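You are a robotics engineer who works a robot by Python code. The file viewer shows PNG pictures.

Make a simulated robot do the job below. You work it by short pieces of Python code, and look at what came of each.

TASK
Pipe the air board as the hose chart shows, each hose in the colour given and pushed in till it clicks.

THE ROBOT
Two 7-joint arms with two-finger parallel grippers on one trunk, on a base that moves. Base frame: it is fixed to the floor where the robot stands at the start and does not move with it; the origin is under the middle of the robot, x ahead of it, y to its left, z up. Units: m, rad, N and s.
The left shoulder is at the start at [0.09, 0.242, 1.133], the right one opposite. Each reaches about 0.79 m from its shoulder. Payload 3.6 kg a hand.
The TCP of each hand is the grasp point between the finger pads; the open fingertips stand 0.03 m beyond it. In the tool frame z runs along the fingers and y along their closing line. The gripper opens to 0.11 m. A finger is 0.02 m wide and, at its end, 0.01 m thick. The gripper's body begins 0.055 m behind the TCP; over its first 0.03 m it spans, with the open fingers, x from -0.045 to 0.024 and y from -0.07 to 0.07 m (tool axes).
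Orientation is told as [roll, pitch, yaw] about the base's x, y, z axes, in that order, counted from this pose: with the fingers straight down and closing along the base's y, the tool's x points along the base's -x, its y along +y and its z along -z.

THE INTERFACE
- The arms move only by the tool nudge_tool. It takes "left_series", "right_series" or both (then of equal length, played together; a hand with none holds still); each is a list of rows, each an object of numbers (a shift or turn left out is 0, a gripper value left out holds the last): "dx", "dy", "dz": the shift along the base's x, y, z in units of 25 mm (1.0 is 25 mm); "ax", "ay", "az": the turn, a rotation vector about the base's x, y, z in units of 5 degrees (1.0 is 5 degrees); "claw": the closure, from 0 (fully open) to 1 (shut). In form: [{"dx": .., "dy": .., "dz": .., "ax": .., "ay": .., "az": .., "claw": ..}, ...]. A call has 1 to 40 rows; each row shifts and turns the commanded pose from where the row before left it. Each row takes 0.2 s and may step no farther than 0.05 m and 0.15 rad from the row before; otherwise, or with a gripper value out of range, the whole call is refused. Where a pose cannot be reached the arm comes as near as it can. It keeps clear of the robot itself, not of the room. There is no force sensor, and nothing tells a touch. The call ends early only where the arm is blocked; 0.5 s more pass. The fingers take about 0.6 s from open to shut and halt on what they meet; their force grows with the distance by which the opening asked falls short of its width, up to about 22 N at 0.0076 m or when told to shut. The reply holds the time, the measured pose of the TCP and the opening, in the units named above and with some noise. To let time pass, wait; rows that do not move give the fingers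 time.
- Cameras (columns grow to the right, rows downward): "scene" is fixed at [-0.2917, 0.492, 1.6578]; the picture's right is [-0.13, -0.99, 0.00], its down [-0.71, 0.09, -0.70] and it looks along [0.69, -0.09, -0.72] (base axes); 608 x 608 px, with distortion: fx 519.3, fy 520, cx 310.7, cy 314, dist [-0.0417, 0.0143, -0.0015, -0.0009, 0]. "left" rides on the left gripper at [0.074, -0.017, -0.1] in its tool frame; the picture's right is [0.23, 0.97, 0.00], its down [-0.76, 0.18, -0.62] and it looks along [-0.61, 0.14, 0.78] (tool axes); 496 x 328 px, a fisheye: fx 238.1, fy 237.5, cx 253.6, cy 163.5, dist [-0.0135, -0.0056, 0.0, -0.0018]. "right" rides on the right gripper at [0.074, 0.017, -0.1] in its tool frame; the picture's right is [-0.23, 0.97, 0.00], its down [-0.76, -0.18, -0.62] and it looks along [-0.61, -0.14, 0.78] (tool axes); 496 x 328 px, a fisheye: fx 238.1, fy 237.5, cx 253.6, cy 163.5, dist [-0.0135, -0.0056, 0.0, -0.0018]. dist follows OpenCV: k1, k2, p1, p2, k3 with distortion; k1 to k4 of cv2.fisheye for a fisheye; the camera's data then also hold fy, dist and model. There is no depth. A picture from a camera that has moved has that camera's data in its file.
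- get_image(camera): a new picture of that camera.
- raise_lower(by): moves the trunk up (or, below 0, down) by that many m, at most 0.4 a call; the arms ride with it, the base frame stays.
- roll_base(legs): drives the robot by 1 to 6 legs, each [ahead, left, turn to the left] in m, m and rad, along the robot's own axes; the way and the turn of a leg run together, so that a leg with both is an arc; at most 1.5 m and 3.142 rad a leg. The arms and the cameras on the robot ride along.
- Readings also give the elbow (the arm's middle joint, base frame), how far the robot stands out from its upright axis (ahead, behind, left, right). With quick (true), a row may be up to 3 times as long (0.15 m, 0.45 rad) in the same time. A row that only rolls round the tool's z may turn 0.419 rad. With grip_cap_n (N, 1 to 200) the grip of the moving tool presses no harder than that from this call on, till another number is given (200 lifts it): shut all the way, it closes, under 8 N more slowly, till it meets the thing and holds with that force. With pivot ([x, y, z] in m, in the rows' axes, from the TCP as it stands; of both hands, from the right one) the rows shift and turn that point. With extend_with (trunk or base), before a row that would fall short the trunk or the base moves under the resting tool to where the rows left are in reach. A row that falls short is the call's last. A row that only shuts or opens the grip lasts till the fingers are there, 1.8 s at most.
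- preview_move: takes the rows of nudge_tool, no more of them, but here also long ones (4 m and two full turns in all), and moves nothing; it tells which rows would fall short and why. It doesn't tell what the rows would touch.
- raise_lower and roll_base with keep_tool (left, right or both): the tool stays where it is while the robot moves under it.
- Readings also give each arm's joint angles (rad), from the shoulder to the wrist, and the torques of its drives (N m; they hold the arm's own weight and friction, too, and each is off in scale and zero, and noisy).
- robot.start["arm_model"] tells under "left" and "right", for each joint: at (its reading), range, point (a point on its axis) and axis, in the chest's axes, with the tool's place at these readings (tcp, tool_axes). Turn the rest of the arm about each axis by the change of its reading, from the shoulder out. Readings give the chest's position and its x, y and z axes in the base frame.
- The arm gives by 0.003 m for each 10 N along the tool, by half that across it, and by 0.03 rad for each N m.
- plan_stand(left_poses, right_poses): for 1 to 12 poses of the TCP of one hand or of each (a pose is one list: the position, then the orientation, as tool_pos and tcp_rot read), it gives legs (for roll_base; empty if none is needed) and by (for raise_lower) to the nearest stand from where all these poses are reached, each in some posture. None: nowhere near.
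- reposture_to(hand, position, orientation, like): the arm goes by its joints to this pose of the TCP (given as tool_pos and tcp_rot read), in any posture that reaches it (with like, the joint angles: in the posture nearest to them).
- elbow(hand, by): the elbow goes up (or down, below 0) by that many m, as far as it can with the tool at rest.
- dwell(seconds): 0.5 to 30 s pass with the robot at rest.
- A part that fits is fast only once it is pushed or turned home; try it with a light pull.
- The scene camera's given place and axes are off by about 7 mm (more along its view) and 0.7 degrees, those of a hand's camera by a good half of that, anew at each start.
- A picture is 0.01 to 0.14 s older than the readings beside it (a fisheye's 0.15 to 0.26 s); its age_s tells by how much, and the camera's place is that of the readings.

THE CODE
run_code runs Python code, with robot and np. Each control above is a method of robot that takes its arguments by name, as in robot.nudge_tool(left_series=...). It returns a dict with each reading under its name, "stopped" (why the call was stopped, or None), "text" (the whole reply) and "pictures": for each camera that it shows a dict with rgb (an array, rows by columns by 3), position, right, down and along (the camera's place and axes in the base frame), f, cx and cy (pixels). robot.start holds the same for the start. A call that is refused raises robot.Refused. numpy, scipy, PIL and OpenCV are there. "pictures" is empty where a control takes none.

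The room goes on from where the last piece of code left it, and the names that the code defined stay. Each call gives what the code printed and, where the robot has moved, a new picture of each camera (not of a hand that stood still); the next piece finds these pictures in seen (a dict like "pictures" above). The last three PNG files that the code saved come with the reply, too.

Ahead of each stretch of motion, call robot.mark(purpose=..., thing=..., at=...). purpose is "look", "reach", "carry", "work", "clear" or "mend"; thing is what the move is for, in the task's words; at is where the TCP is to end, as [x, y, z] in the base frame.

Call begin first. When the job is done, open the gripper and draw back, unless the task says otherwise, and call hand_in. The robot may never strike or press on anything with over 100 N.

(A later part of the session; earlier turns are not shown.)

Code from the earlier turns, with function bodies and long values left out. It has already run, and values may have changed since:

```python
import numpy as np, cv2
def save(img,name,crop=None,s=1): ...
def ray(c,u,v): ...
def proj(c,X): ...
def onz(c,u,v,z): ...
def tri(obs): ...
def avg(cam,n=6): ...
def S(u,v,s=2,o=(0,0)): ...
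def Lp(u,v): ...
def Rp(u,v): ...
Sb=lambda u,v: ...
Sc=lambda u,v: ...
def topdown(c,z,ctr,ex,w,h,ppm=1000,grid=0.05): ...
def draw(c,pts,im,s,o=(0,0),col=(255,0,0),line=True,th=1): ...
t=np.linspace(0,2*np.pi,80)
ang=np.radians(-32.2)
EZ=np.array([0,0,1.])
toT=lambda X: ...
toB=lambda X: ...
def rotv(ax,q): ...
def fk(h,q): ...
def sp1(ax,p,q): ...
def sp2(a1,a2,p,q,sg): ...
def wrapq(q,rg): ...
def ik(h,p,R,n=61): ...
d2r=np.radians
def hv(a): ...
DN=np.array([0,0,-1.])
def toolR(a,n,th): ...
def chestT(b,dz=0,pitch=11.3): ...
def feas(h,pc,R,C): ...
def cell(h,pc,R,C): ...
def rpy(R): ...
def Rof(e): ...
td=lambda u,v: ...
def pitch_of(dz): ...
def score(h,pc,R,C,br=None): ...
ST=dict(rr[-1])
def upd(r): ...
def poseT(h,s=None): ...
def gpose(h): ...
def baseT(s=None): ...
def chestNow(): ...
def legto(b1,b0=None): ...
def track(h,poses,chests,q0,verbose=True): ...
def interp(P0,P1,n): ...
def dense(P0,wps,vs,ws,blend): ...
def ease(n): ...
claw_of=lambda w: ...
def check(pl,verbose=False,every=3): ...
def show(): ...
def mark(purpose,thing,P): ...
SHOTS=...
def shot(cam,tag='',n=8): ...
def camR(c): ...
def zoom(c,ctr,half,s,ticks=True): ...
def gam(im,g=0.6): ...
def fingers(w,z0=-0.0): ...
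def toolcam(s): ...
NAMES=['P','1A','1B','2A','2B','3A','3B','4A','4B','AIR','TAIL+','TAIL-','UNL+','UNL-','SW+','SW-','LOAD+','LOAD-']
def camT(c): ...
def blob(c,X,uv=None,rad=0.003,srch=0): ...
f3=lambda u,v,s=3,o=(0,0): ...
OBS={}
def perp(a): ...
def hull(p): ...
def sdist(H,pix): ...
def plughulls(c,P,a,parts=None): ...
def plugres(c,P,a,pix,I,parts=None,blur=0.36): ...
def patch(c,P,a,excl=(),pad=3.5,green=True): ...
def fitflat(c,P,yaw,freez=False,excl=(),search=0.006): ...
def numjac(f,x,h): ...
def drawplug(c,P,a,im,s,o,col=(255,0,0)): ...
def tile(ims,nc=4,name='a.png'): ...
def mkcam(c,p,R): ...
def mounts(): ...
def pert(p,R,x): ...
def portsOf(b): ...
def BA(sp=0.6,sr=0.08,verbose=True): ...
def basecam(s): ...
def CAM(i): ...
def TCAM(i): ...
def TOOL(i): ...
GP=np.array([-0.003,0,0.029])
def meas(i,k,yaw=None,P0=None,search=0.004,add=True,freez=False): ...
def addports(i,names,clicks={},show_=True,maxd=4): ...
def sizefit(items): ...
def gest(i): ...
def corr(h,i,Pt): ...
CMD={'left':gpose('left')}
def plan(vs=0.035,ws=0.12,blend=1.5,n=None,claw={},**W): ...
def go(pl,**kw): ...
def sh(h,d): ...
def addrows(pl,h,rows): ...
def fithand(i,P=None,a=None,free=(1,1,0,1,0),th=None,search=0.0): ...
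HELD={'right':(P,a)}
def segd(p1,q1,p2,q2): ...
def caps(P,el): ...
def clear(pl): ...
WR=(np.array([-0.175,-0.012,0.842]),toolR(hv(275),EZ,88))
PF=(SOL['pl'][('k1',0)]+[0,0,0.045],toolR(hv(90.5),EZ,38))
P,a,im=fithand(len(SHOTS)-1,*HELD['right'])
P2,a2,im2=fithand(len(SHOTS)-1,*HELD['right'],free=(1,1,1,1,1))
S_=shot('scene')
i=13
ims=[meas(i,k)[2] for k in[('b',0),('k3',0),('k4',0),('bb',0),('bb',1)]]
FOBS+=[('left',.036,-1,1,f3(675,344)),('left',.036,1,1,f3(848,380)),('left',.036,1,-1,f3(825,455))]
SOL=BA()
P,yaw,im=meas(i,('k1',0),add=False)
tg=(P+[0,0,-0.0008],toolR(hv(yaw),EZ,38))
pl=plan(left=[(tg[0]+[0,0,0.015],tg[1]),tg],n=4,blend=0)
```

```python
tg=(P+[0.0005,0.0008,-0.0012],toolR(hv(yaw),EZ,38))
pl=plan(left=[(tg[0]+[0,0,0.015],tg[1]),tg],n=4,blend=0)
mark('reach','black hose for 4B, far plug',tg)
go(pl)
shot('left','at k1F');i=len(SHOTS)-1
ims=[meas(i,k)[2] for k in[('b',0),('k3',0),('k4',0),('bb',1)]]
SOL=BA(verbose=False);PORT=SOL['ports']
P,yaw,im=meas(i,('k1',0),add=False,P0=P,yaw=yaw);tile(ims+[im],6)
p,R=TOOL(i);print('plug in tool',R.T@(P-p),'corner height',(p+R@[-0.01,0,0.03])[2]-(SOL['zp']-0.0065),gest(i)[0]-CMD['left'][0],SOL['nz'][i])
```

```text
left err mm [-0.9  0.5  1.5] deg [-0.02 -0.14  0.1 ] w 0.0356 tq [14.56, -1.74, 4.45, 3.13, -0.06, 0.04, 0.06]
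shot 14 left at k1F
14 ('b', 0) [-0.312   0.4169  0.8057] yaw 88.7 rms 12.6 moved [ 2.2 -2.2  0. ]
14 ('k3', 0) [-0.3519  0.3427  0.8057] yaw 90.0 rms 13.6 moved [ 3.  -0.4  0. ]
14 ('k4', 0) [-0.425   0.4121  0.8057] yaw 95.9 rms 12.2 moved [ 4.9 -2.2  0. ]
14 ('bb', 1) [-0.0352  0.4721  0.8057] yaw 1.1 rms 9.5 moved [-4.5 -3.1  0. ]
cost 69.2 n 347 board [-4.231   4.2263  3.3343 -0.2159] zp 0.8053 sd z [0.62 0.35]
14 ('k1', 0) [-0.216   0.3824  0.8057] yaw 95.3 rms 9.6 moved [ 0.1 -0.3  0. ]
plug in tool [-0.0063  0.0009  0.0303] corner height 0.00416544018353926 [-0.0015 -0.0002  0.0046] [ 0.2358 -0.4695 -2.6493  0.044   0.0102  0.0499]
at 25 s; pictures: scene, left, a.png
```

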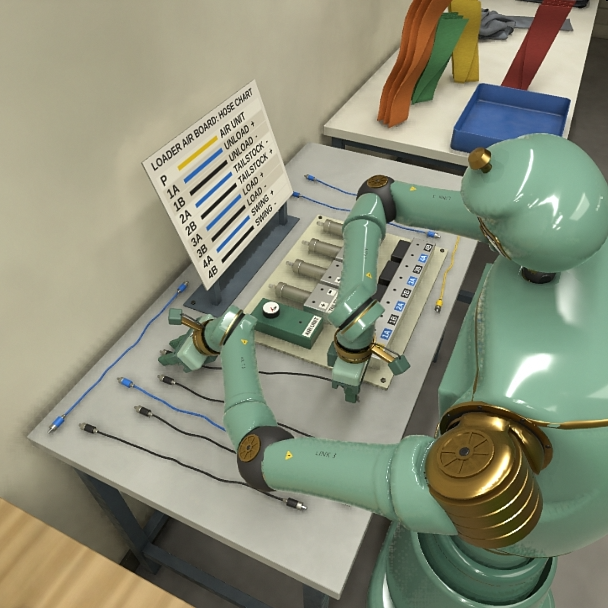

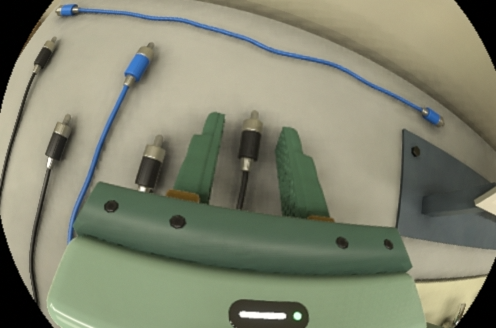

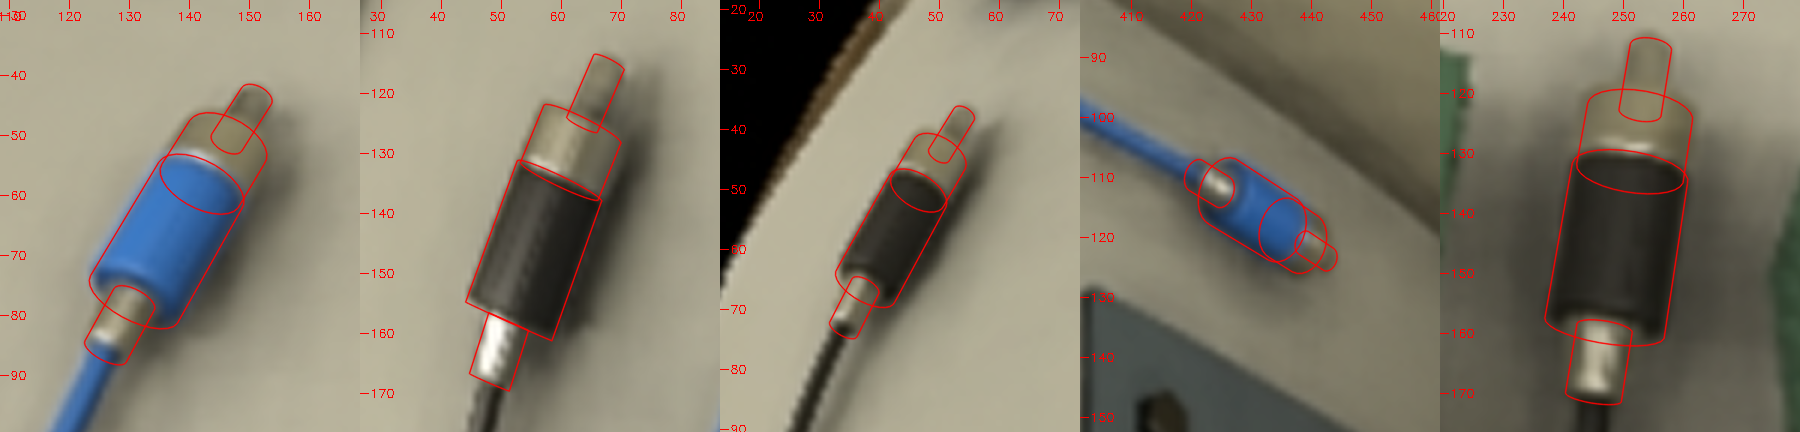

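```python
print([(k,s['c'].get('age_s')) for k,s in enumerate(SHOTS)][8:])
r=upd(robot.dwell(seconds=0.5));print(np.round((gpose('left')[0]-CMD['left'][0])*1e3,1),ST['left_joint torques'],ST['t'])
shot('left','at k1F again');i=len(SHOTS)-1
print(np.abs(SHOTS[i]['c']['rgb'].astype(float)-SHOTS[14]['c']['rgb']).mean(),SHOTS[i]['c']['position']-SHOTS[14]['c']['position'])
ims=[meas(i,k)[2] for k in[('b',0),('k3',0),('k4',0),('bb',1)]]
SOL=BA(verbose=False);PORT=SOL['ports']
P,yaw,im=meas(i,('k1',0),add=False,P0=P,yaw=yaw)
p,R=TOOL(i);print('plug in tool',R.T@(P-p),'corner height',(p+R@[-0.01,0,0.03])[2]-(SOL['zp']-0.0065),gest(i)[0]-CMD['left'][0],SOL['nz'][i])
S_=shot('scene');save(S_['rgb'],'b.png',(130,280,290,400),8)
```

```text
[(8, 0.171), (9, 0.184), (10, 0.18), (11, 0.169), (12, 0.037), (13, 0.197), (14, 0.21)]
[-1.1  0.2  1.5] [14.71, -1.47, 4.45, 3.18, -0.01, -0.07, 0.04] 25.4
shot 15 left at k1F again
5.766544961316549 [ 0.0011 -0.0002  0.0002]
15 ('b', 0) [-0.3149  0.4205  0.8053] yaw 88.4 rms 12.2 moved [-0.6  1.3  0. ]
15 ('k3', 0) [-0.3561  0.3441  0.8053] yaw 89.8 rms 13.0 moved [-1.1  0.8  0. ]
15 ('k4', 0) [-0.431   0.4157  0.8053] yaw 95.5 rms 12.0 moved [-1.   1.3  0. ]
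15 ('bb', 1) [-0.0298  0.4765  0.8053] yaw -0.2 rms 9.0 moved [1.  1.2 0. ]
cost 70.8 n 361 board [-4.2376  4.3086  3.5004 -0.2138] zp 0.8055 sd z [0.61 0.34]
15 ('k1', 0) [-0.2161  0.3826  0.8057] yaw 95.3 rms 8.8 moved [-0.1  0.1  0. ]
plug in tool [-0.0036  0.0003  0.0287] corner height 0.0008304907767189285 [-0.0008 -0.0003  0.0015] [-0.0553  0.6047  0.4175 -0.0138 -0.0063 -0.0463]
shot 16 scene
at 25 s; pictures: scene, b.png
```

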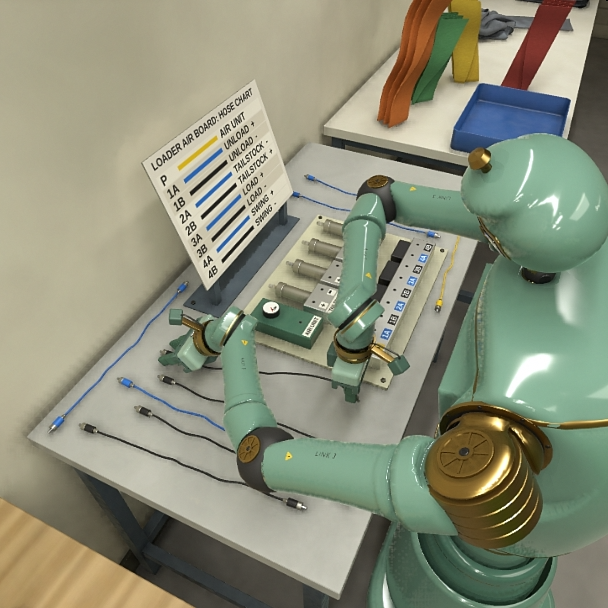

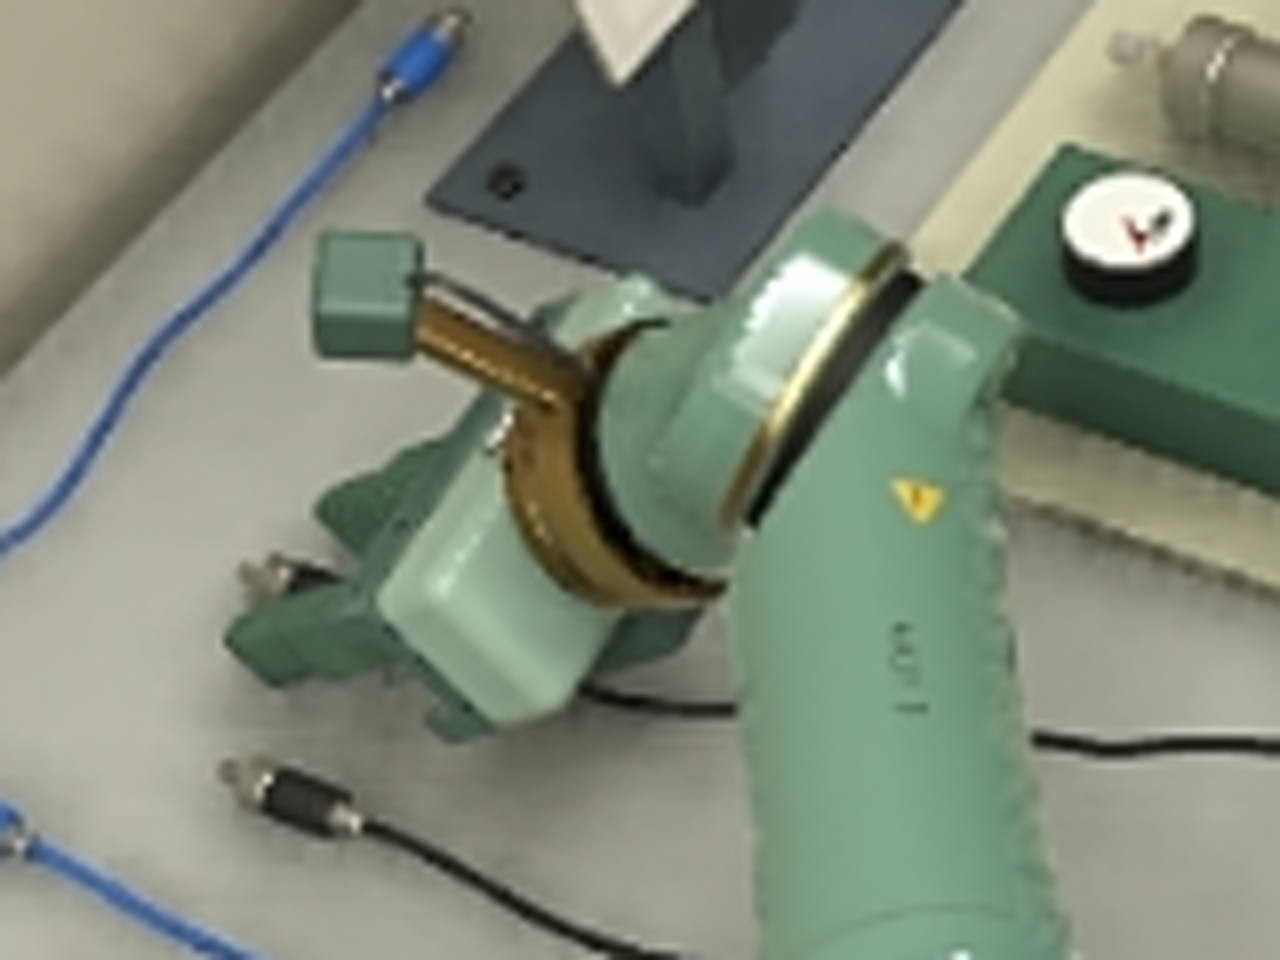

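```python
OBS.pop(14)
def still(pl,n=2):
    for k in pl[0]: pl[0][k]+=[dict(dx=0.0) for _ in range(n)]
    return pl
pl=plan(left=[sh('left',[0.0003,0,-0.0003])],n=1,claw={'left':claw_of(0.022)});addrows(pl,'left',[dict(claw=1.0)])
go(pl)
shot('left','closed k1F');i=len(SHOTS)-1
P,a,im=fithand(i);P2,a2,im2=fithand(i,free=(1,1,1,1,1));tile([im,im2],3);HELD['left']=(P,a)
SOL=BA();PORT=SOL['ports']
```

```text
left err mm [-0.4 -1.   2. ] deg [ 0.15 -0.13 -0.19] w 0.0129 tq [14.06, -1.08, 4.55, 2.54, 0.08, -0.2, 0.02]
shot 17 left closed k1F
shot 17 in hand P [-2.56 -0.05 29.57] theta 38.0 side 0.3 rms 9.4
shot 17 in hand P [-4.38  0.41 33.2 ] theta 43.5 side -0.4 rms 8.6
cost 62.4 n 347 board [-4.2122  4.412   3.7199 -0.2138] zp 0.8058 sd z [0.62 0.34]
scene [-3.51  1.28 10.44 -0.01 -0.04  0.28]
left [ 1.36 -0.98 -3.12  0.15  0.04 -0.13]
right [ 5.16  0.63 -4.1  -0.06 -0.    0.28]
sd left [0.25 0.42 0.64 0.11 0.07 0.07] right [0.21 0.37 0.6  0.09 0.05 0.05] fo [-0.15  0.74 -0.32 -0.34]
7 rms 0.18 [ 0.12  0.58 -0.69 -0.    0.02  0.02]
0 rms 0.08 [ 0.64 -0.25 -0.1   0.    0.    0.01]
1 rms 0.03 [-0.04  0.06 -0.11 -0.01  0.01 -0.  ]
3 rms 0.04 
4 rms 0.06 [ 0.63 -0.45  0.13  0.02  0.04 -0.  ]
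6 rms 0.09 [-0.38  0.24 -0.23 -0.01  0.01  0.  ]
2 rms 0.31 
8 rms 0.09 [-0.61  0.45  0.35 -0.02 -0.07 -0.01]
9 rms 0.08 [ 0.24 -0.48 -0.12  0.   -0.06 -0.02]
13 rms 0.08 [ 0.23  0.13  0.62 -0.01 -0.    0.04]
11 rms 0.09 [ 0.26 -0.09 -0.04  0.01  0.1   0.04]
15 rms 0.06 [ 0.    0.45  0.12 -0.   -0.   -0.03]
f rms 0.40
at 26 s; pictures: scene, left, a.png
```

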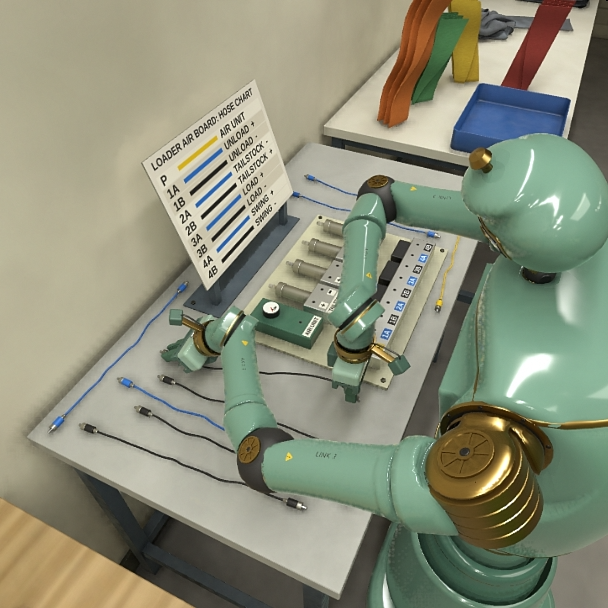

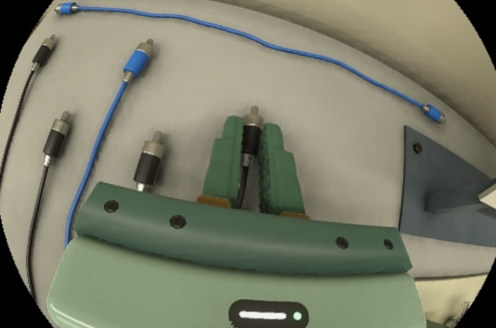

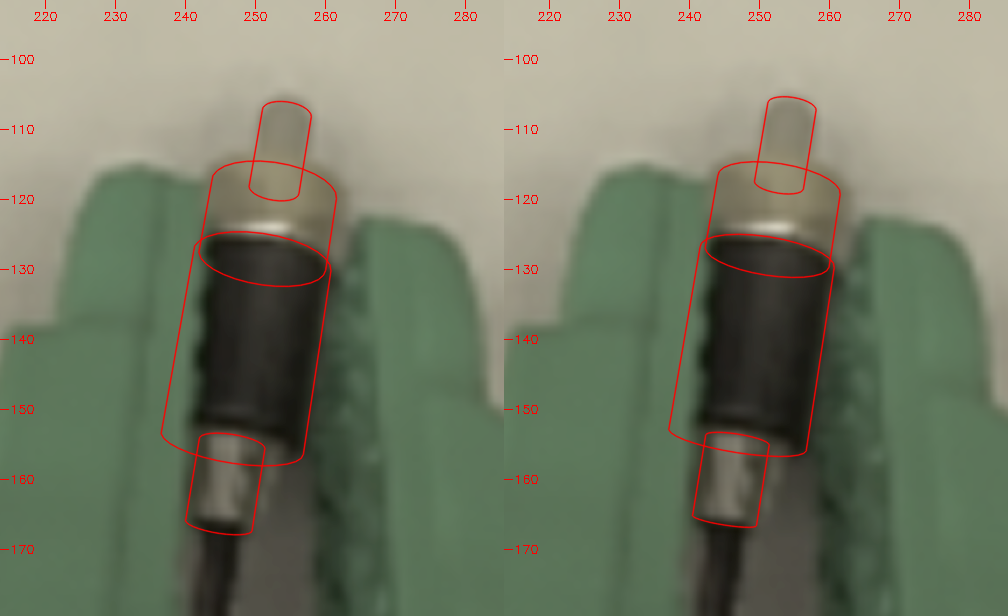

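```python
def insP(h,port,hh,up,held=None):
    """grasp-point pose that holds the plug upright with its tip `up` above the port"""
    P,a=held or HELD[h];th=np.degrees(np.arctan2(a[0],a[2]));R=toolR(DN,hv(hh),th)
    tip=P+a*0.0212;X=PORT[port] if isinstance(port,str) else np.array(port)
    return X+[0,0,up]-R@(tip-GP),R
def ride(P,b0,b1):
    Rz=rotv([0,0,1],d2r(b1[2]-b0[2]));return Rz@(P[0]-[b0[0],b0[1],0])+[b1[0],b1[1],0],Rz@P[1]
def standsearch(T,psis,bus,bvs,top=8):
    res=[]
    for psi in psis:
      for bv in bvs:
        for bu in bus:
            C=chestT((bu,bv,psi));sc=[]
            for h,P_ in T:
                s_,d=score(h,P_[0]+P_[1]@(np.array([0,0,0.025])-GP),P_[1],C,-1 if h=='left' else 1);sc+=[round(s_,2),round(d,3)]
                if s_<0: break
            else: res.append((min(sc[::2]),psi,round(bu,3),bv,*sc))
    res.sort(reverse=True)
    for r in res[:top]: print('  ',tuple(map(float,r)))
for hn in (285,300):
    print(hn);standsearch([('left',insP('left','SW-',140,0)),('right',insP('right','4B',hn,0))],(55,60,65,70),np.arange(-0.06,0.2,0.04),(-0.36,-0.39,-0.42),5)
```

```text
285
   (0.42, 55.0, -0.06, -0.39, 0.74, 0.552, 0.42, 0.366)
   (0.42, 55.0, -0.06, -0.42, 0.42, 0.575, 0.48, 0.392)
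   (0.37, 55.0, -0.06, -0.36, 0.79, 0.529, 0.37, 0.341)
   (0.36, 60.0, -0.06, -0.39, 0.44, 0.573, 0.36, 0.346)
   (0.34, 55.0, -0.02, -0.42, 0.77, 0.552, 0.34, 0.377)
300
   (0.5, 55.0, -0.06, -0.39, 0.74, 0.552, 0.5, 0.397)
   (0.48, 55.0, -0.06, -0.36, 0.79, 0.529, 0.48, 0.372)
   (0.46, 55.0, 0.06, -0.42, 0.75, 0.512, 0.46, 0.38)
   (0.44, 60.0, -0.06, -0.39, 0.44, 0.573, 0.47, 0.376)
   (0.43, 60.0, 0.02, -0.42, 0.74, 0.551, 0.43, 0.369)
at 26 s; pictures: none, as the robot has not moved
```

```python
B1=np.array([0.03,-0.40,60.]);b0=baseT()
CLp=ride(insP('left','SW-',140,0.07),B1,b0);CRp=ride(insP('right','4B',300,0.07),B1,b0)
print(CLp[0],CRp[0])
l1=(CMD['left'][0]+[0,-0.008,0.035],CMD['left'][1])
r1=(CMD['right'][0]+[0,0.005,0.03],CMD['right'][1])
pl=plan(left=[l1,CLp],right=[r1,CRp]);check(pl);clear(pl)
print(np.round([np.linalg.norm(a_[0]-b_[0]) for a_,b_ in zip(pl[1]['left'],pl[1]['right'])],3))
o=track('left',pl[1]['left'],[chestNow()]*40,ST['left_joint angles'])
```

```text
[-0.2605  0.247   0.9356] [-0.1298  0.1472  0.9362]
left rows 19 bad [] min margin 0.40 max d 0.539 end q [ 1.18  0.24 -0.43  1.25  2.14 -2.38 -0.21] elbow [-0.48  0.02  0.99]
right rows 19 bad [] min margin 0.24 max d 0.349 end q [ 2.01  0.77 -2.01  2.18 -2.18  0.65 -2.69] elbow [ 0.26 -0.02  1.18]
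preview: every row is in reach
hand-hand gap [0.07 0.07 0.07 0.07 0.08 0.09 0.09 0.1  0.11 0.12 0.14 0.15 0.17 0.17 0.16 0.15 0.14 0.14 0.14]
[0.394 0.384 0.369 0.353 0.336 0.32  0.304 0.288 0.273 0.258 0.244 0.23  0.216 0.204 0.192 0.182 0.173 0.167 0.164]
    (array([ 1.21,  0.1 , -1.24,  1.13,  0.51, -1.37, -1.5 ]), array([-0.42,  0.03,  0.98]), 0.5, 0.539)
    (array([ 1.22,  0.11, -1.19,  1.2 ,  0.57, -1.46, -1.49]), array([-0.43,  0.03,  0.98]), 0.52, 0.529)
    (array([ 1.21,  0.11, -1.11,  1.23,  0.66, -1.57, -1.47]), array([-0.42,  0.03,  0.98]), 0.51, 0.524)
    (array([ 1.2 ,  0.1 , -1.02,  1.24,  0.74, -1.66, -1.43]), array([-0.42,  0.03,  0.98]), 0.5, 0.522)
    (array([ 1.19,  0.08, -0.94,  1.25,  0.83, -1.76, -1.39]), array([-0.42,  0.03,  0.98]), 0.48, 0.521)
    (array([ 1.19,  0.06, -0.85,  1.25,  0.91, -1.85, -1.33]), array([-0.42,  0.03,  0.98]), 0.47, 0.521)
    (array([ 1.18,  0.05, -0.77,  1.24,  0.99, -1.95, -1.27]), array([-0.41,  0.03,  0.98]), 0.45, 0.522)
    (array([ 1.18,  0.03, -0.68,  1.24,  1.07, -2.04, -1.2 ]), array([-0.41,  0.03,  0.98]), 0.43, 0.523)
    (array([ 1.17,  0.01, -0.6 ,  1.23,  1.14, -2.14, -1.12]), array([-0.4 ,  0.03,  0.98]), 0.41, 0.524)
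    (array([ 1.19,  0.01, -0.55,  1.22,  1.26, -2.22, -1.01]), array([-0.41,  0.03,  0.98]), 0.41, 0.525)
    (array([ 1.19,  0.02, -0.51,  1.21,  1.37, -2.29, -0.91]), array([-0.41,  0.03,  0.99]), 0.42, 0.527)
    (array([ 1.2 ,  0.03, -0.47,  1.21,  1.48, -2.36, -0.79]), array([-0.41,  0.03,  0.99]), 0.43, 0.528)
    (array([ 1.2 ,  0.04, -0.43,  1.2 ,  1.6 , -2.43, -0.68]), array([-0.42,  0.03,  0.99]), 0.44, 0.528)
    (array([ 1.21,  0.07, -0.43,  1.2 ,  1.73, -2.45, -0.56]), array([-0.43,  0.03,  0.99]), 0.41, 0.528)
    (array([ 1.21,  0.11, -0.43,  1.2 ,  1.85, -2.46, -0.46]), array([-0.44,  0.03,  0.99]), 0.4, 0.528)
    (array([ 1.21,  0.15, -0.43,  1.21,  1.95, -2.45, -0.37]), array([-0.45,  0.03,  0.99]), 0.41, 0.527)
    (array([ 1.2 ,  0.19, -0.43,  1.23,  2.05, -2.43, -0.29]), array([-0.46,  0.03,  0.99]), 0.43, 0.525)
    (array([ 1.18,  0.22, -0.43,  1.24,  2.11, -2.4 , -0.23]), array([-0.47,  0.03,  0.99]), 0.46, 0.522)
    (array([ 1.18,  0.24, -0.43,  1.25,  2.14, -2.38, -0.21]), array([-0.48,  0.02,  0.99]), 0.48, 0.521)
at 26 s; pictures: scene
```

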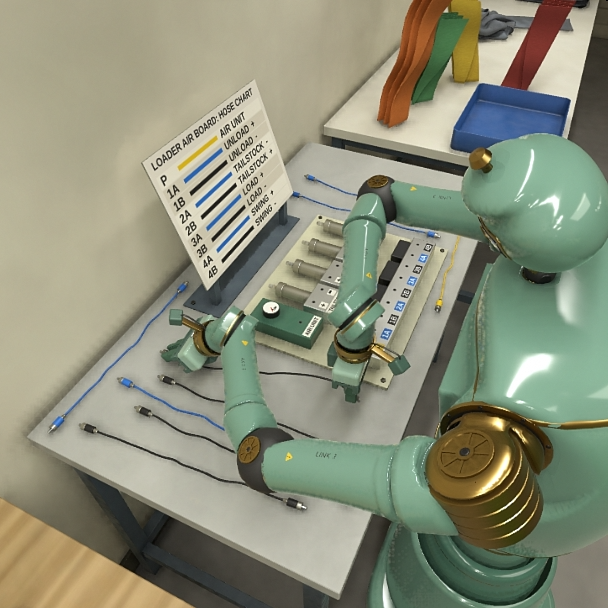

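```python
mark('carry','black hose 4B to SWING -',insP('left','SW-',140,0))
go(still(pl));show()
S_=shot('scene');save(S_['rgb'],'a.png',(100,220,420,450),4)
shot('left','carry');iL=len(SHOTS)-1;shot('right','carry');iR=len(SHOTS)-1
tile([cv2.resize(gam(SHOTS[k]['c']['rgb'],.8),None,fx=2.5,fy=2.5,interpolation=cv2.INTER_CUBIC) for k in(iL,iR)],1,'b.png')
tile([fithand(iL,*HELD['left'])[2],fithand(iR,*HELD['right'])[2]],2,'c.png')
```

```text
left err mm [-0.7 -1.2  2.9] deg [0.08 0.17 0.11] w 0.0129 tq [16.67, 0.45, 4.08, 4.5, 0.54, 0.46, -0.02]
right err mm [-1.8 -1.1  0. ] deg [ 0.35  0.33 -0.25] w 0.0127 tq [13.1, -0.25, 7.48, 1.12, -0.28, -0.49, 0.03]
left G [-0.2613  0.2459  0.9385] z [ 0.601 -0.119 -0.79 ] x [-0.775  0.155 -0.613] w 0.0129 q [ 1.19  0.27 -0.47  1.27  2.16 -2.34 -0.21] el [-0.49  0.03  0.99]
right G [-0.1316  0.1461  0.9362] z [-0.596  0.368 -0.714] x [ 0.609 -0.373 -0.7  ] w 0.0127 q [ 1.68  0.83 -1.62  2.19 -2.25  0.93 -2.92] el [ 0.27 -0.03  1.11]
base [-0.1829 -0.3412 88.6363] chest [-0.181 -0.268  1.136] t 30.7
shot 18 scene 
shot 19 left carry
shot 20 right carry
shot 19 in hand P [-2.66  0.51 29.43] theta 38.0 side 2.6 rms 20.0
shot 20 in hand P [-2.24 -0.33 29.78] theta 44.0 side 1.3 rms 16.8
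at 31 s; pictures: scene, right, left, a.png, b.png, c.png
```

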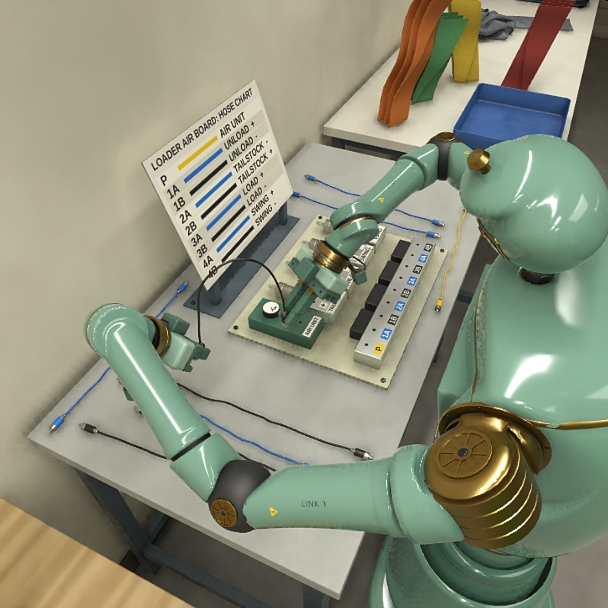

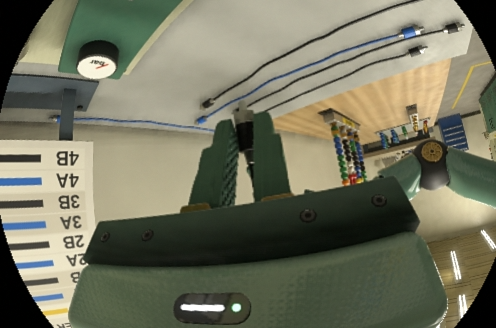

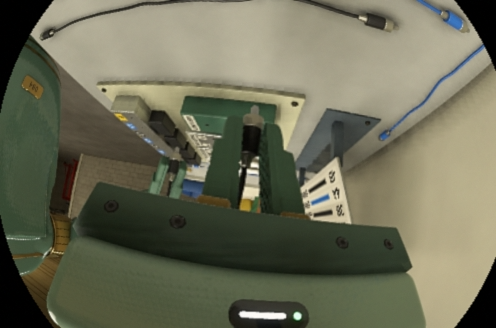

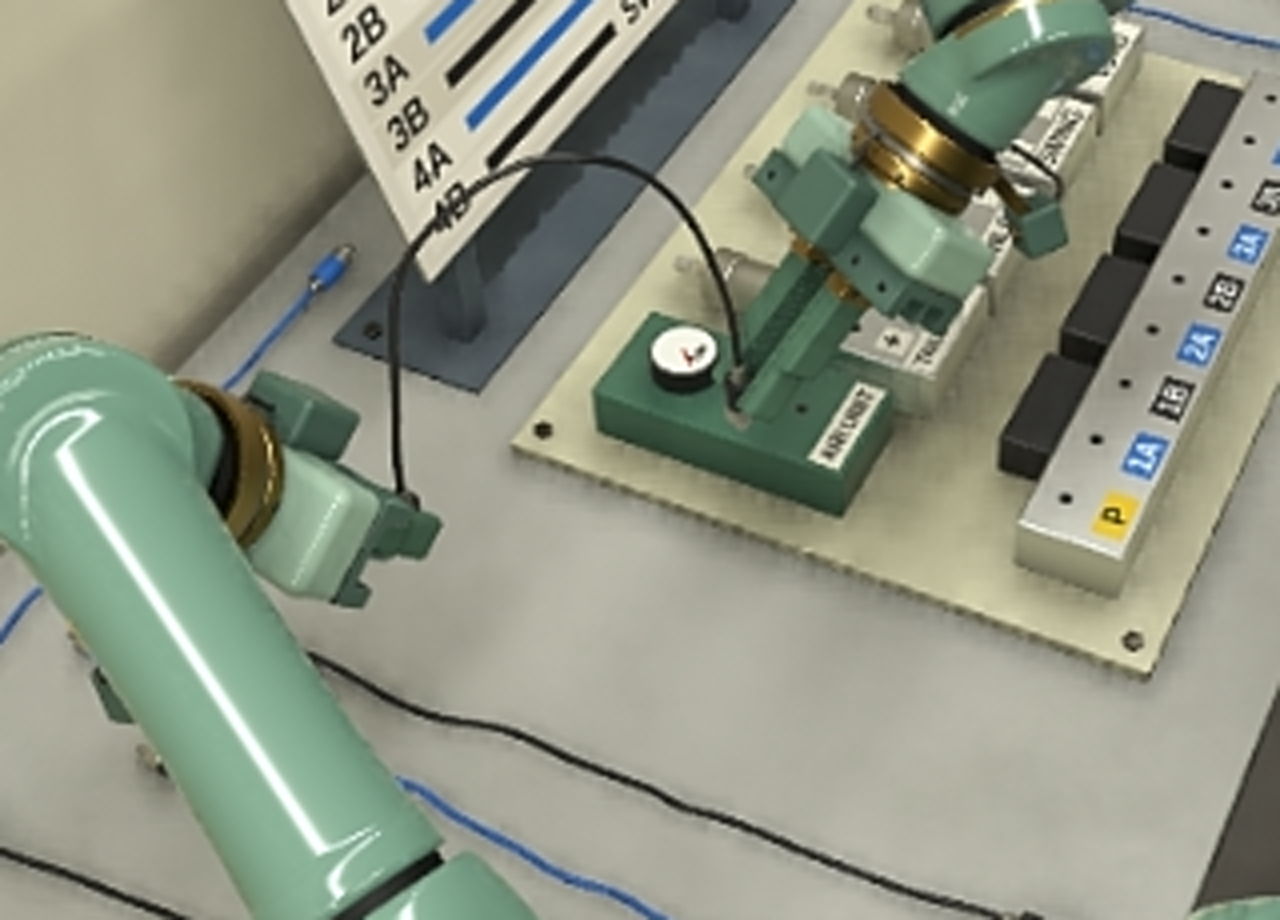

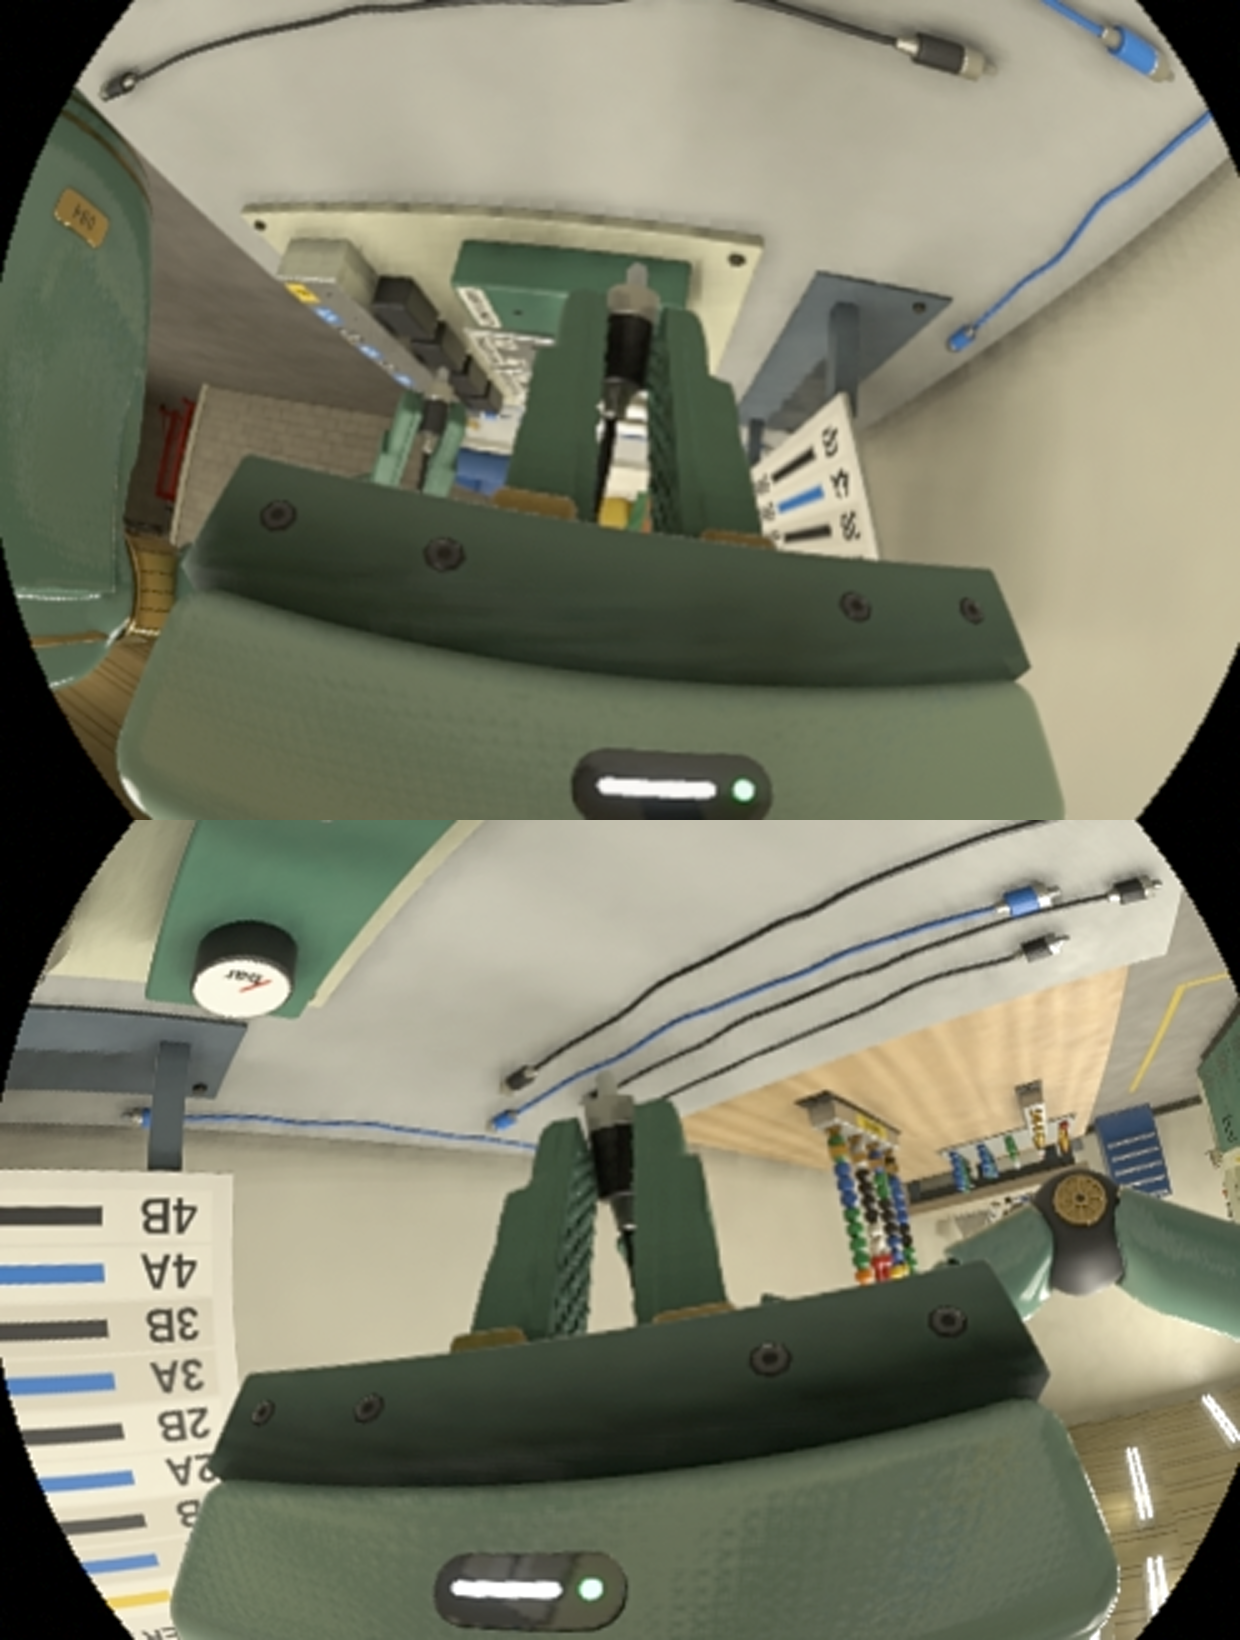

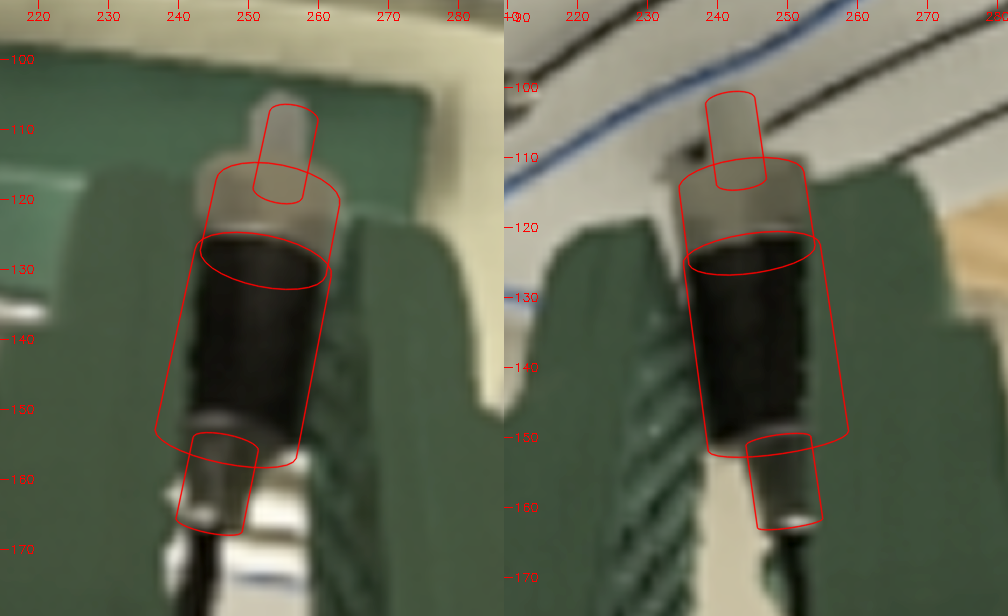

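```python
def baseT(s=None):
    s=s or ST;x,y,t=s['robot x, y, heading'];p=toT([x,y,0]);ax=np.array(s['chest axes'])[1]
    return np.array([p[0],p[1],np.degrees(np.arctan2(-ax[0],ax[1])-ang)])
def drive(*bs,**kw):
    legs=[];b_=baseT()
    for b1 in bs: legs.append(legto(b1,b_));b_=b1
    old={h:gpose(h) for h in CMD};r=upd(robot.roll_base(legs=legs,**kw))
    for h in CMD:
        p,R=gpose(h);D=R@old[h][1].T;CMD[h]=(p+D@(CMD[h][0]-old[h][0]),D@CMD[h][1])
    print(legs);show();return r
drive(B1)
PLp=insP('left','SW-',140,0.012);PRp=insP('right','4B',300,0.012)
pl=plan(left=[PLp],right=[PRp],vs=0.02);check(pl)
shot('left','above');iL=len(SHOTS)-1;shot('right','above');iR=len(SHOTS)-1
def portview(i,s=2.5,names=NAMES):
    c=CAM(i);im=cv2.resize(gam(c['rgb'],.8),None,fx=s,fy=s,interpolation=cv2.INTER_CUBIC)
    for n in names:
        if (PORT[n]-c['position'])@c['along']>0.02:
            q=(proj(c,PORT[n])[0]+.5)*s-.5;cv2.circle(im,tuple(np.round(q).astype(int)),10,(255,0,0),1,cv2.LINE_AA);cv2.putText(im,n,(int(q[0])+10,int(q[1])-6),0,.4,(255,0,0),1)
    return im
tile([portview(iL),portview(iR)],1,'b.png')
```

```text
[[0.0005054236745167398, -0.2232730524119696, -0.5034720291313728]]
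left G [0.24   0.1548 0.9376] z [ 0.469 -0.395 -0.79 ] x [-0.604  0.509 -0.613] w 0.0129 q [ 1.19  0.27 -0.47  1.27  2.16 -2.34 -0.21] el [-0.06  0.07  0.99]
right G [0.3052 0.0057 0.9373] z [-0.342  0.61  -0.714] x [ 0.354 -0.621 -0.7  ] w 0.0127 q [ 1.68  0.83 -1.62  2.19 -2.25  0.93 -2.92] el [ 0.58 -0.34  1.11]
base [ 0.0272 -0.4024 60.0386] chest [ 0.062 -0.334  1.136] t 33.0
left rows 4 bad [] min margin 0.55 max d 0.526 end q [ 1.09  0.25 -0.47  1.22  2.   -2.2  -0.4 ] elbow [-0.07  0.06  0.96]
right rows 4 bad [] min margin 0.23 max d 0.341 end q [ 1.84  0.77 -2.01  2.14 -2.37  0.62 -2.63] elbow [ 0.57 -0.33  1.14]
preview: every row is in reach
shot 21 left above
shot 22 right above
at 33 s; pictures: scene, right, left, b.png
```

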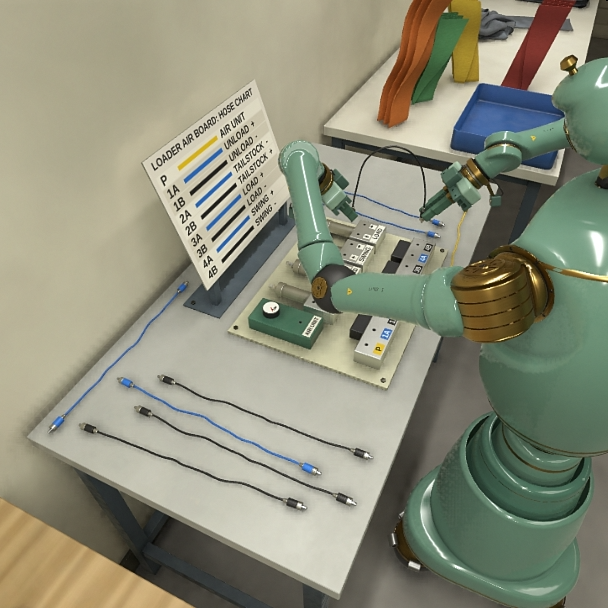

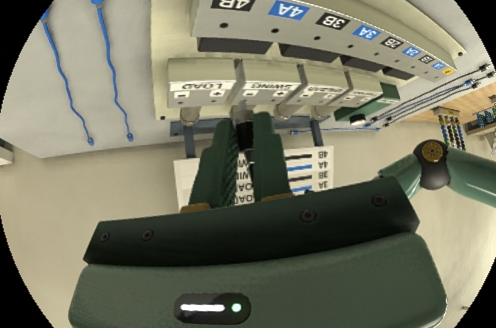

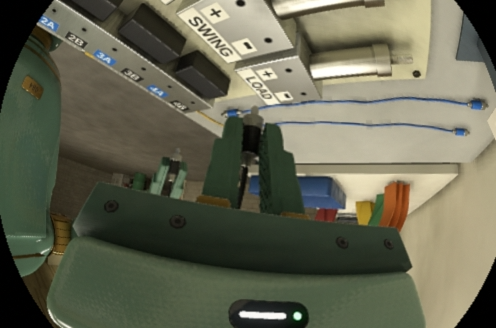

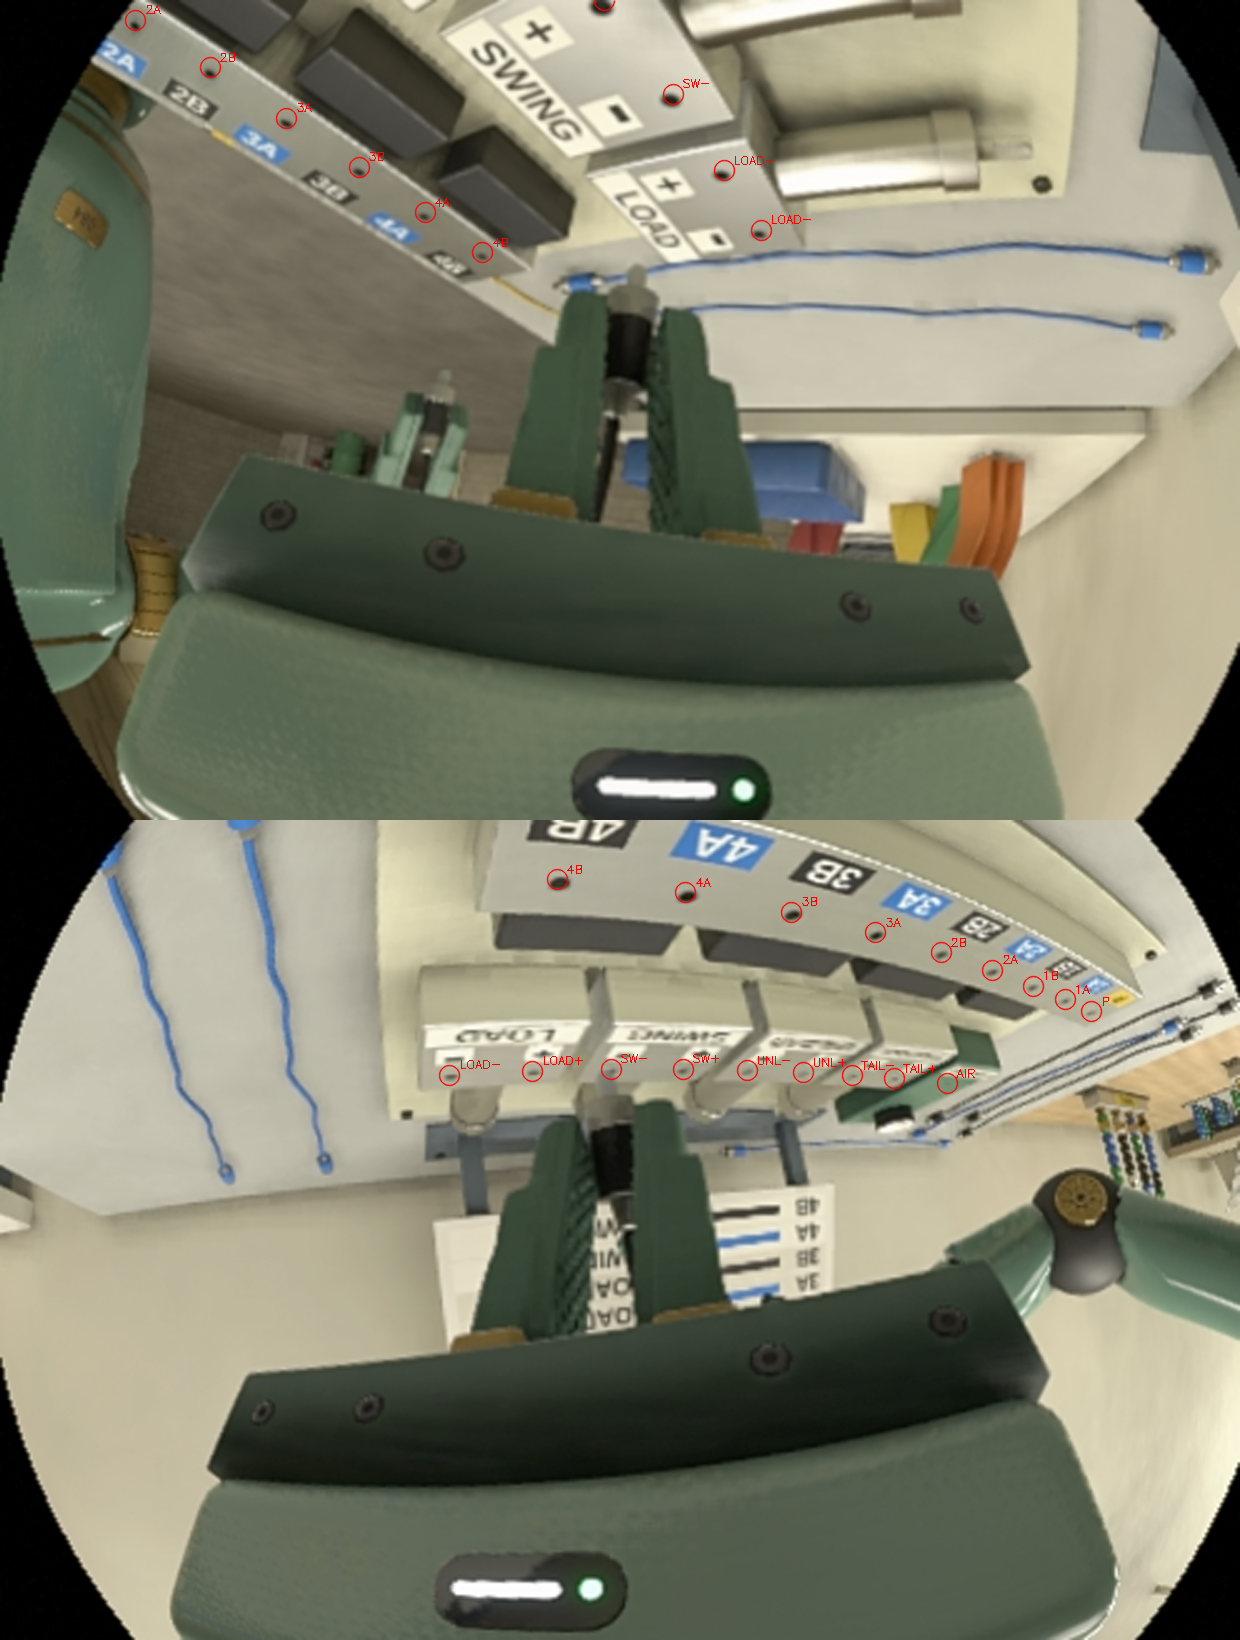

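```python
def addports(i,names=NAMES,maxd=4.5,quiet=True,avoid=None):
    got=[]
    for rep in range(2):
        c=CAM(i);out={};offs=[]
        for n in names:
            d=PORT[n]-c['position']
            if d@c['along']<0.02 or -d[2]/np.linalg.norm(d)<0.17 and SHOTS[i]['cam']!='scene': continue
            uv0=proj(c,PORT[n])[0]
            if SHOTS[i]['cam']!='scene' and np.hypot(uv0[0]-253.6,uv0[1]-163.5)>250: continue
            b_=blob(c,PORT[n],uv0+(med if rep else 0),rad=0.0032)
            if b_ is None: continue
            ok=b_[2]<-6*b_[3] and b_[2]<-30 and np.linalg.norm(b_[0]-uv0)<maxd and 1.7<b_[1]<4.2
            if ok: out[n]=b_[0];offs.append(b_[0]-uv0)
        med=np.median(offs,0) if offs else np.zeros(2)
    out={n:v for (n,v),o in zip(out.items(),offs) if np.linalg.norm(o-med)<1.3}
    d=OBS.setdefault(i,{})
    for k in [k for k in d if isinstance(k,str)]: d.pop(k)
    d.update(out);print('shot',i,'ports',list(out),'median off',np.round(med,2))
addports(21);addports(22)
mark('carry','black hose 4B to SWING -',PLp)
go(still(pl));show()
shot('left','hover',12);iL=len(SHOTS)-1;shot('right','hover',12);iR=len(SHOTS)-1;shot('scene','hover',12);iS=len(SHOTS)-1
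addports(iL);addports(iR)
SOL=BA();PORT=SOL['ports']
def tipview(i,h,port,half=(34,34),s=8,held=None,g=0.7):
    P,a=held or HELD[h];p,R=TOOL(i);c=CAM(i);Pw=p+R@P;aw=R@a;tip=Pw+aw*0.0212
    im,o=zoom(c,proj(c,(tip+PORT[port])/2+[0,0,0.006])[0],half,s);im=gam(im,g);raw=im.copy();drawplug(c,Pw,aw,im,s,o)
    draw(c,PORT[port]+0.0032*np.c_[np.cos(t),np.sin(t),0*t],im,s,o,(0,255,255));draw(c,[tip,tip*[1,1,0]+[0,0,PORT[port][2]]],im,s,o,(255,255,0))
    print(h,port,'tip-port mm',np.round((tip-PORT[port])*1e3,2),'axis lean deg',np.round(np.degrees(aw[:2]),1));return [raw,im]
tile(tipview(iL,'left','SW-')+tipview(iR,'right','4B'),2)
def sceneview(iS,items,s=12,half=(26,24)):
    c=CAM(iS);out=[]
    for i,h,port in items:
        P,a=HELD[h];p,R=TOOL(i);Pw=p+R@P;aw=R@a
        im,o=zoom(c,proj(c,Pw+aw*0.01)[0],half,s);out.append(im.copy());drawplug(c,Pw,aw,im,s,o);draw(c,PORT[port]+0.0032*np.c_[np.cos(t),np.sin(t),0*t],im,s,o,(0,255,255));out.append(im)
    return out
t=np.linspace(0,2*np.pi,40)
tile(sceneview(iS,[(iL,'left','SW-'),(iR,'right','4B')]),2,'b.png')
tile([portview(iL),portview(iR)],1,'c.png')
```

```text
shot 21 ports ['2B', '3A', '3B', '4A', '4B', 'SW-', 'LOAD+', 'LOAD-'] median off [-0.34  2.04]
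shot 22 ports ['P', '1A', '1B', '2A', '2B', '3A', '3B', '4A', 'TAIL-', 'UNL-', 'SW+', 'SW-', 'LOAD+', 'LOAD-'] median off [0.13 0.76]
left err mm [-2.8 -1.4  2. ] deg [ 0.12  0.14 -0.11] w 0.0129 tq [16.95, 0.4, 3.62, 5.2, 0.65, 0.47, 0.01]
right err mm [-1.5 -1.2 -1.7] deg [ 0.45  0.02 -0.39] w 0.0127 tq [14.44, -0.64, 6.79, 1.57, -0.17, -0.67, 0.04]
left G [0.241  0.152  0.8796] z [ 0.469 -0.395 -0.79 ] x [-0.604  0.509 -0.613] w 0.0129 q [ 1.08  0.22 -0.41  1.24  2.   -2.28 -0.36] el [-0.06  0.05  0.96]
right G [0.3092 0.002  0.8765] z [-0.343  0.61  -0.714] x [ 0.355 -0.62  -0.7  ] w 0.0127 q [ 1.64  0.82 -1.78  2.14 -2.39  0.76 -2.8 ] el [ 0.58 -0.35  1.1 ]
base [ 0.0271 -0.4024 60.0463] chest [ 0.062 -0.335  1.136] t 35.1
shot 23 left hover
shot 24 right hover
shot 25 scene hover
shot 23 ports ['2B', '3A', '3B', '4A', '4B', 'SW-', 'LOAD+', 'LOAD-'] median off [-1.17  1.51]
shot 24 ports ['2A', '2B', '3A', '3B', '4A', '4B'] median off [-0.3   1.02]
cost 88.3 n 443 board [-4.3826  4.0931  4.993  -0.2405] zp 0.8071 sd z [0.35 0.32]
scene [-3.86  0.46  9.3  -0.01 -0.01  0.3 ]
left [ 1.47 -0.85 -4.36  0.16  0.04 -0.09]
right [ 5.06  0.53 -5.37 -0.14  0.01  0.33]
sd left [0.2  0.32 0.36 0.06 0.06 0.05] right [0.2  0.32 0.34 0.06 0.05 0.04] fo [ 0.13  0.92 -0.66 -0.28]
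7 rms 0.18 [ 0.24  0.94 -0.68  0.02 -0.   -0.01]
0 rms 0.08 [ 0.45  0.19 -0.02 -0.02 -0.   -0.01]
1 rms 0.03 [-0.16  0.04 -0.05 -0.   -0.01  0.  ]
3 rms 0.05 
4 rms 0.06 [ 0.67 -0.36  0.14  0.02  0.04 -0.01]
6 rms 0.09 [-0.34  0.36 -0.22 -0.02  0.01  0.  ]
2 rms 0.32 
8 rms 0.09 [-0.64  0.05  0.39  0.01 -0.07 -0.02]
9 rms 0.08 [ 0.22 -0.86 -0.08  0.01 -0.05 -0.03]
13 rms 0.07 [ 0.28  0.01  0.65 -0.01  0.01  0.04]
11 rms 0.09 [ 0.46  0.31  0.03 -0.01  0.09  0.02]
15 rms 0.06 [ 0.05  0.3   0.14  0.    0.   -0.03]
21 rms 0.05 [ 0.06 -0.48 -0.43  0.03 -0.03  0.04]
22 rms 0.15 [-0.25 -0.08 -0.36 -0.02  0.04 -0.  ]
23 rms 0.16 [ 0.28 -0.02  0.    0.01  0.03 -0.  ]
24 rms 0.08 [ 0.41 -0.14 -0.2  -0.02  0.01  0.1 ]
f rms 0.40 
left SW- tip-port mm [-3.47 -1.18 13.07] axis lean deg [0.1 0.3]
right 4B tip-port mm [-2.   -0.75  8.57] axis lean deg [0.4 0.6]
at 35 s; pictures: scene, right, left, a.png, b.png, c.png
```

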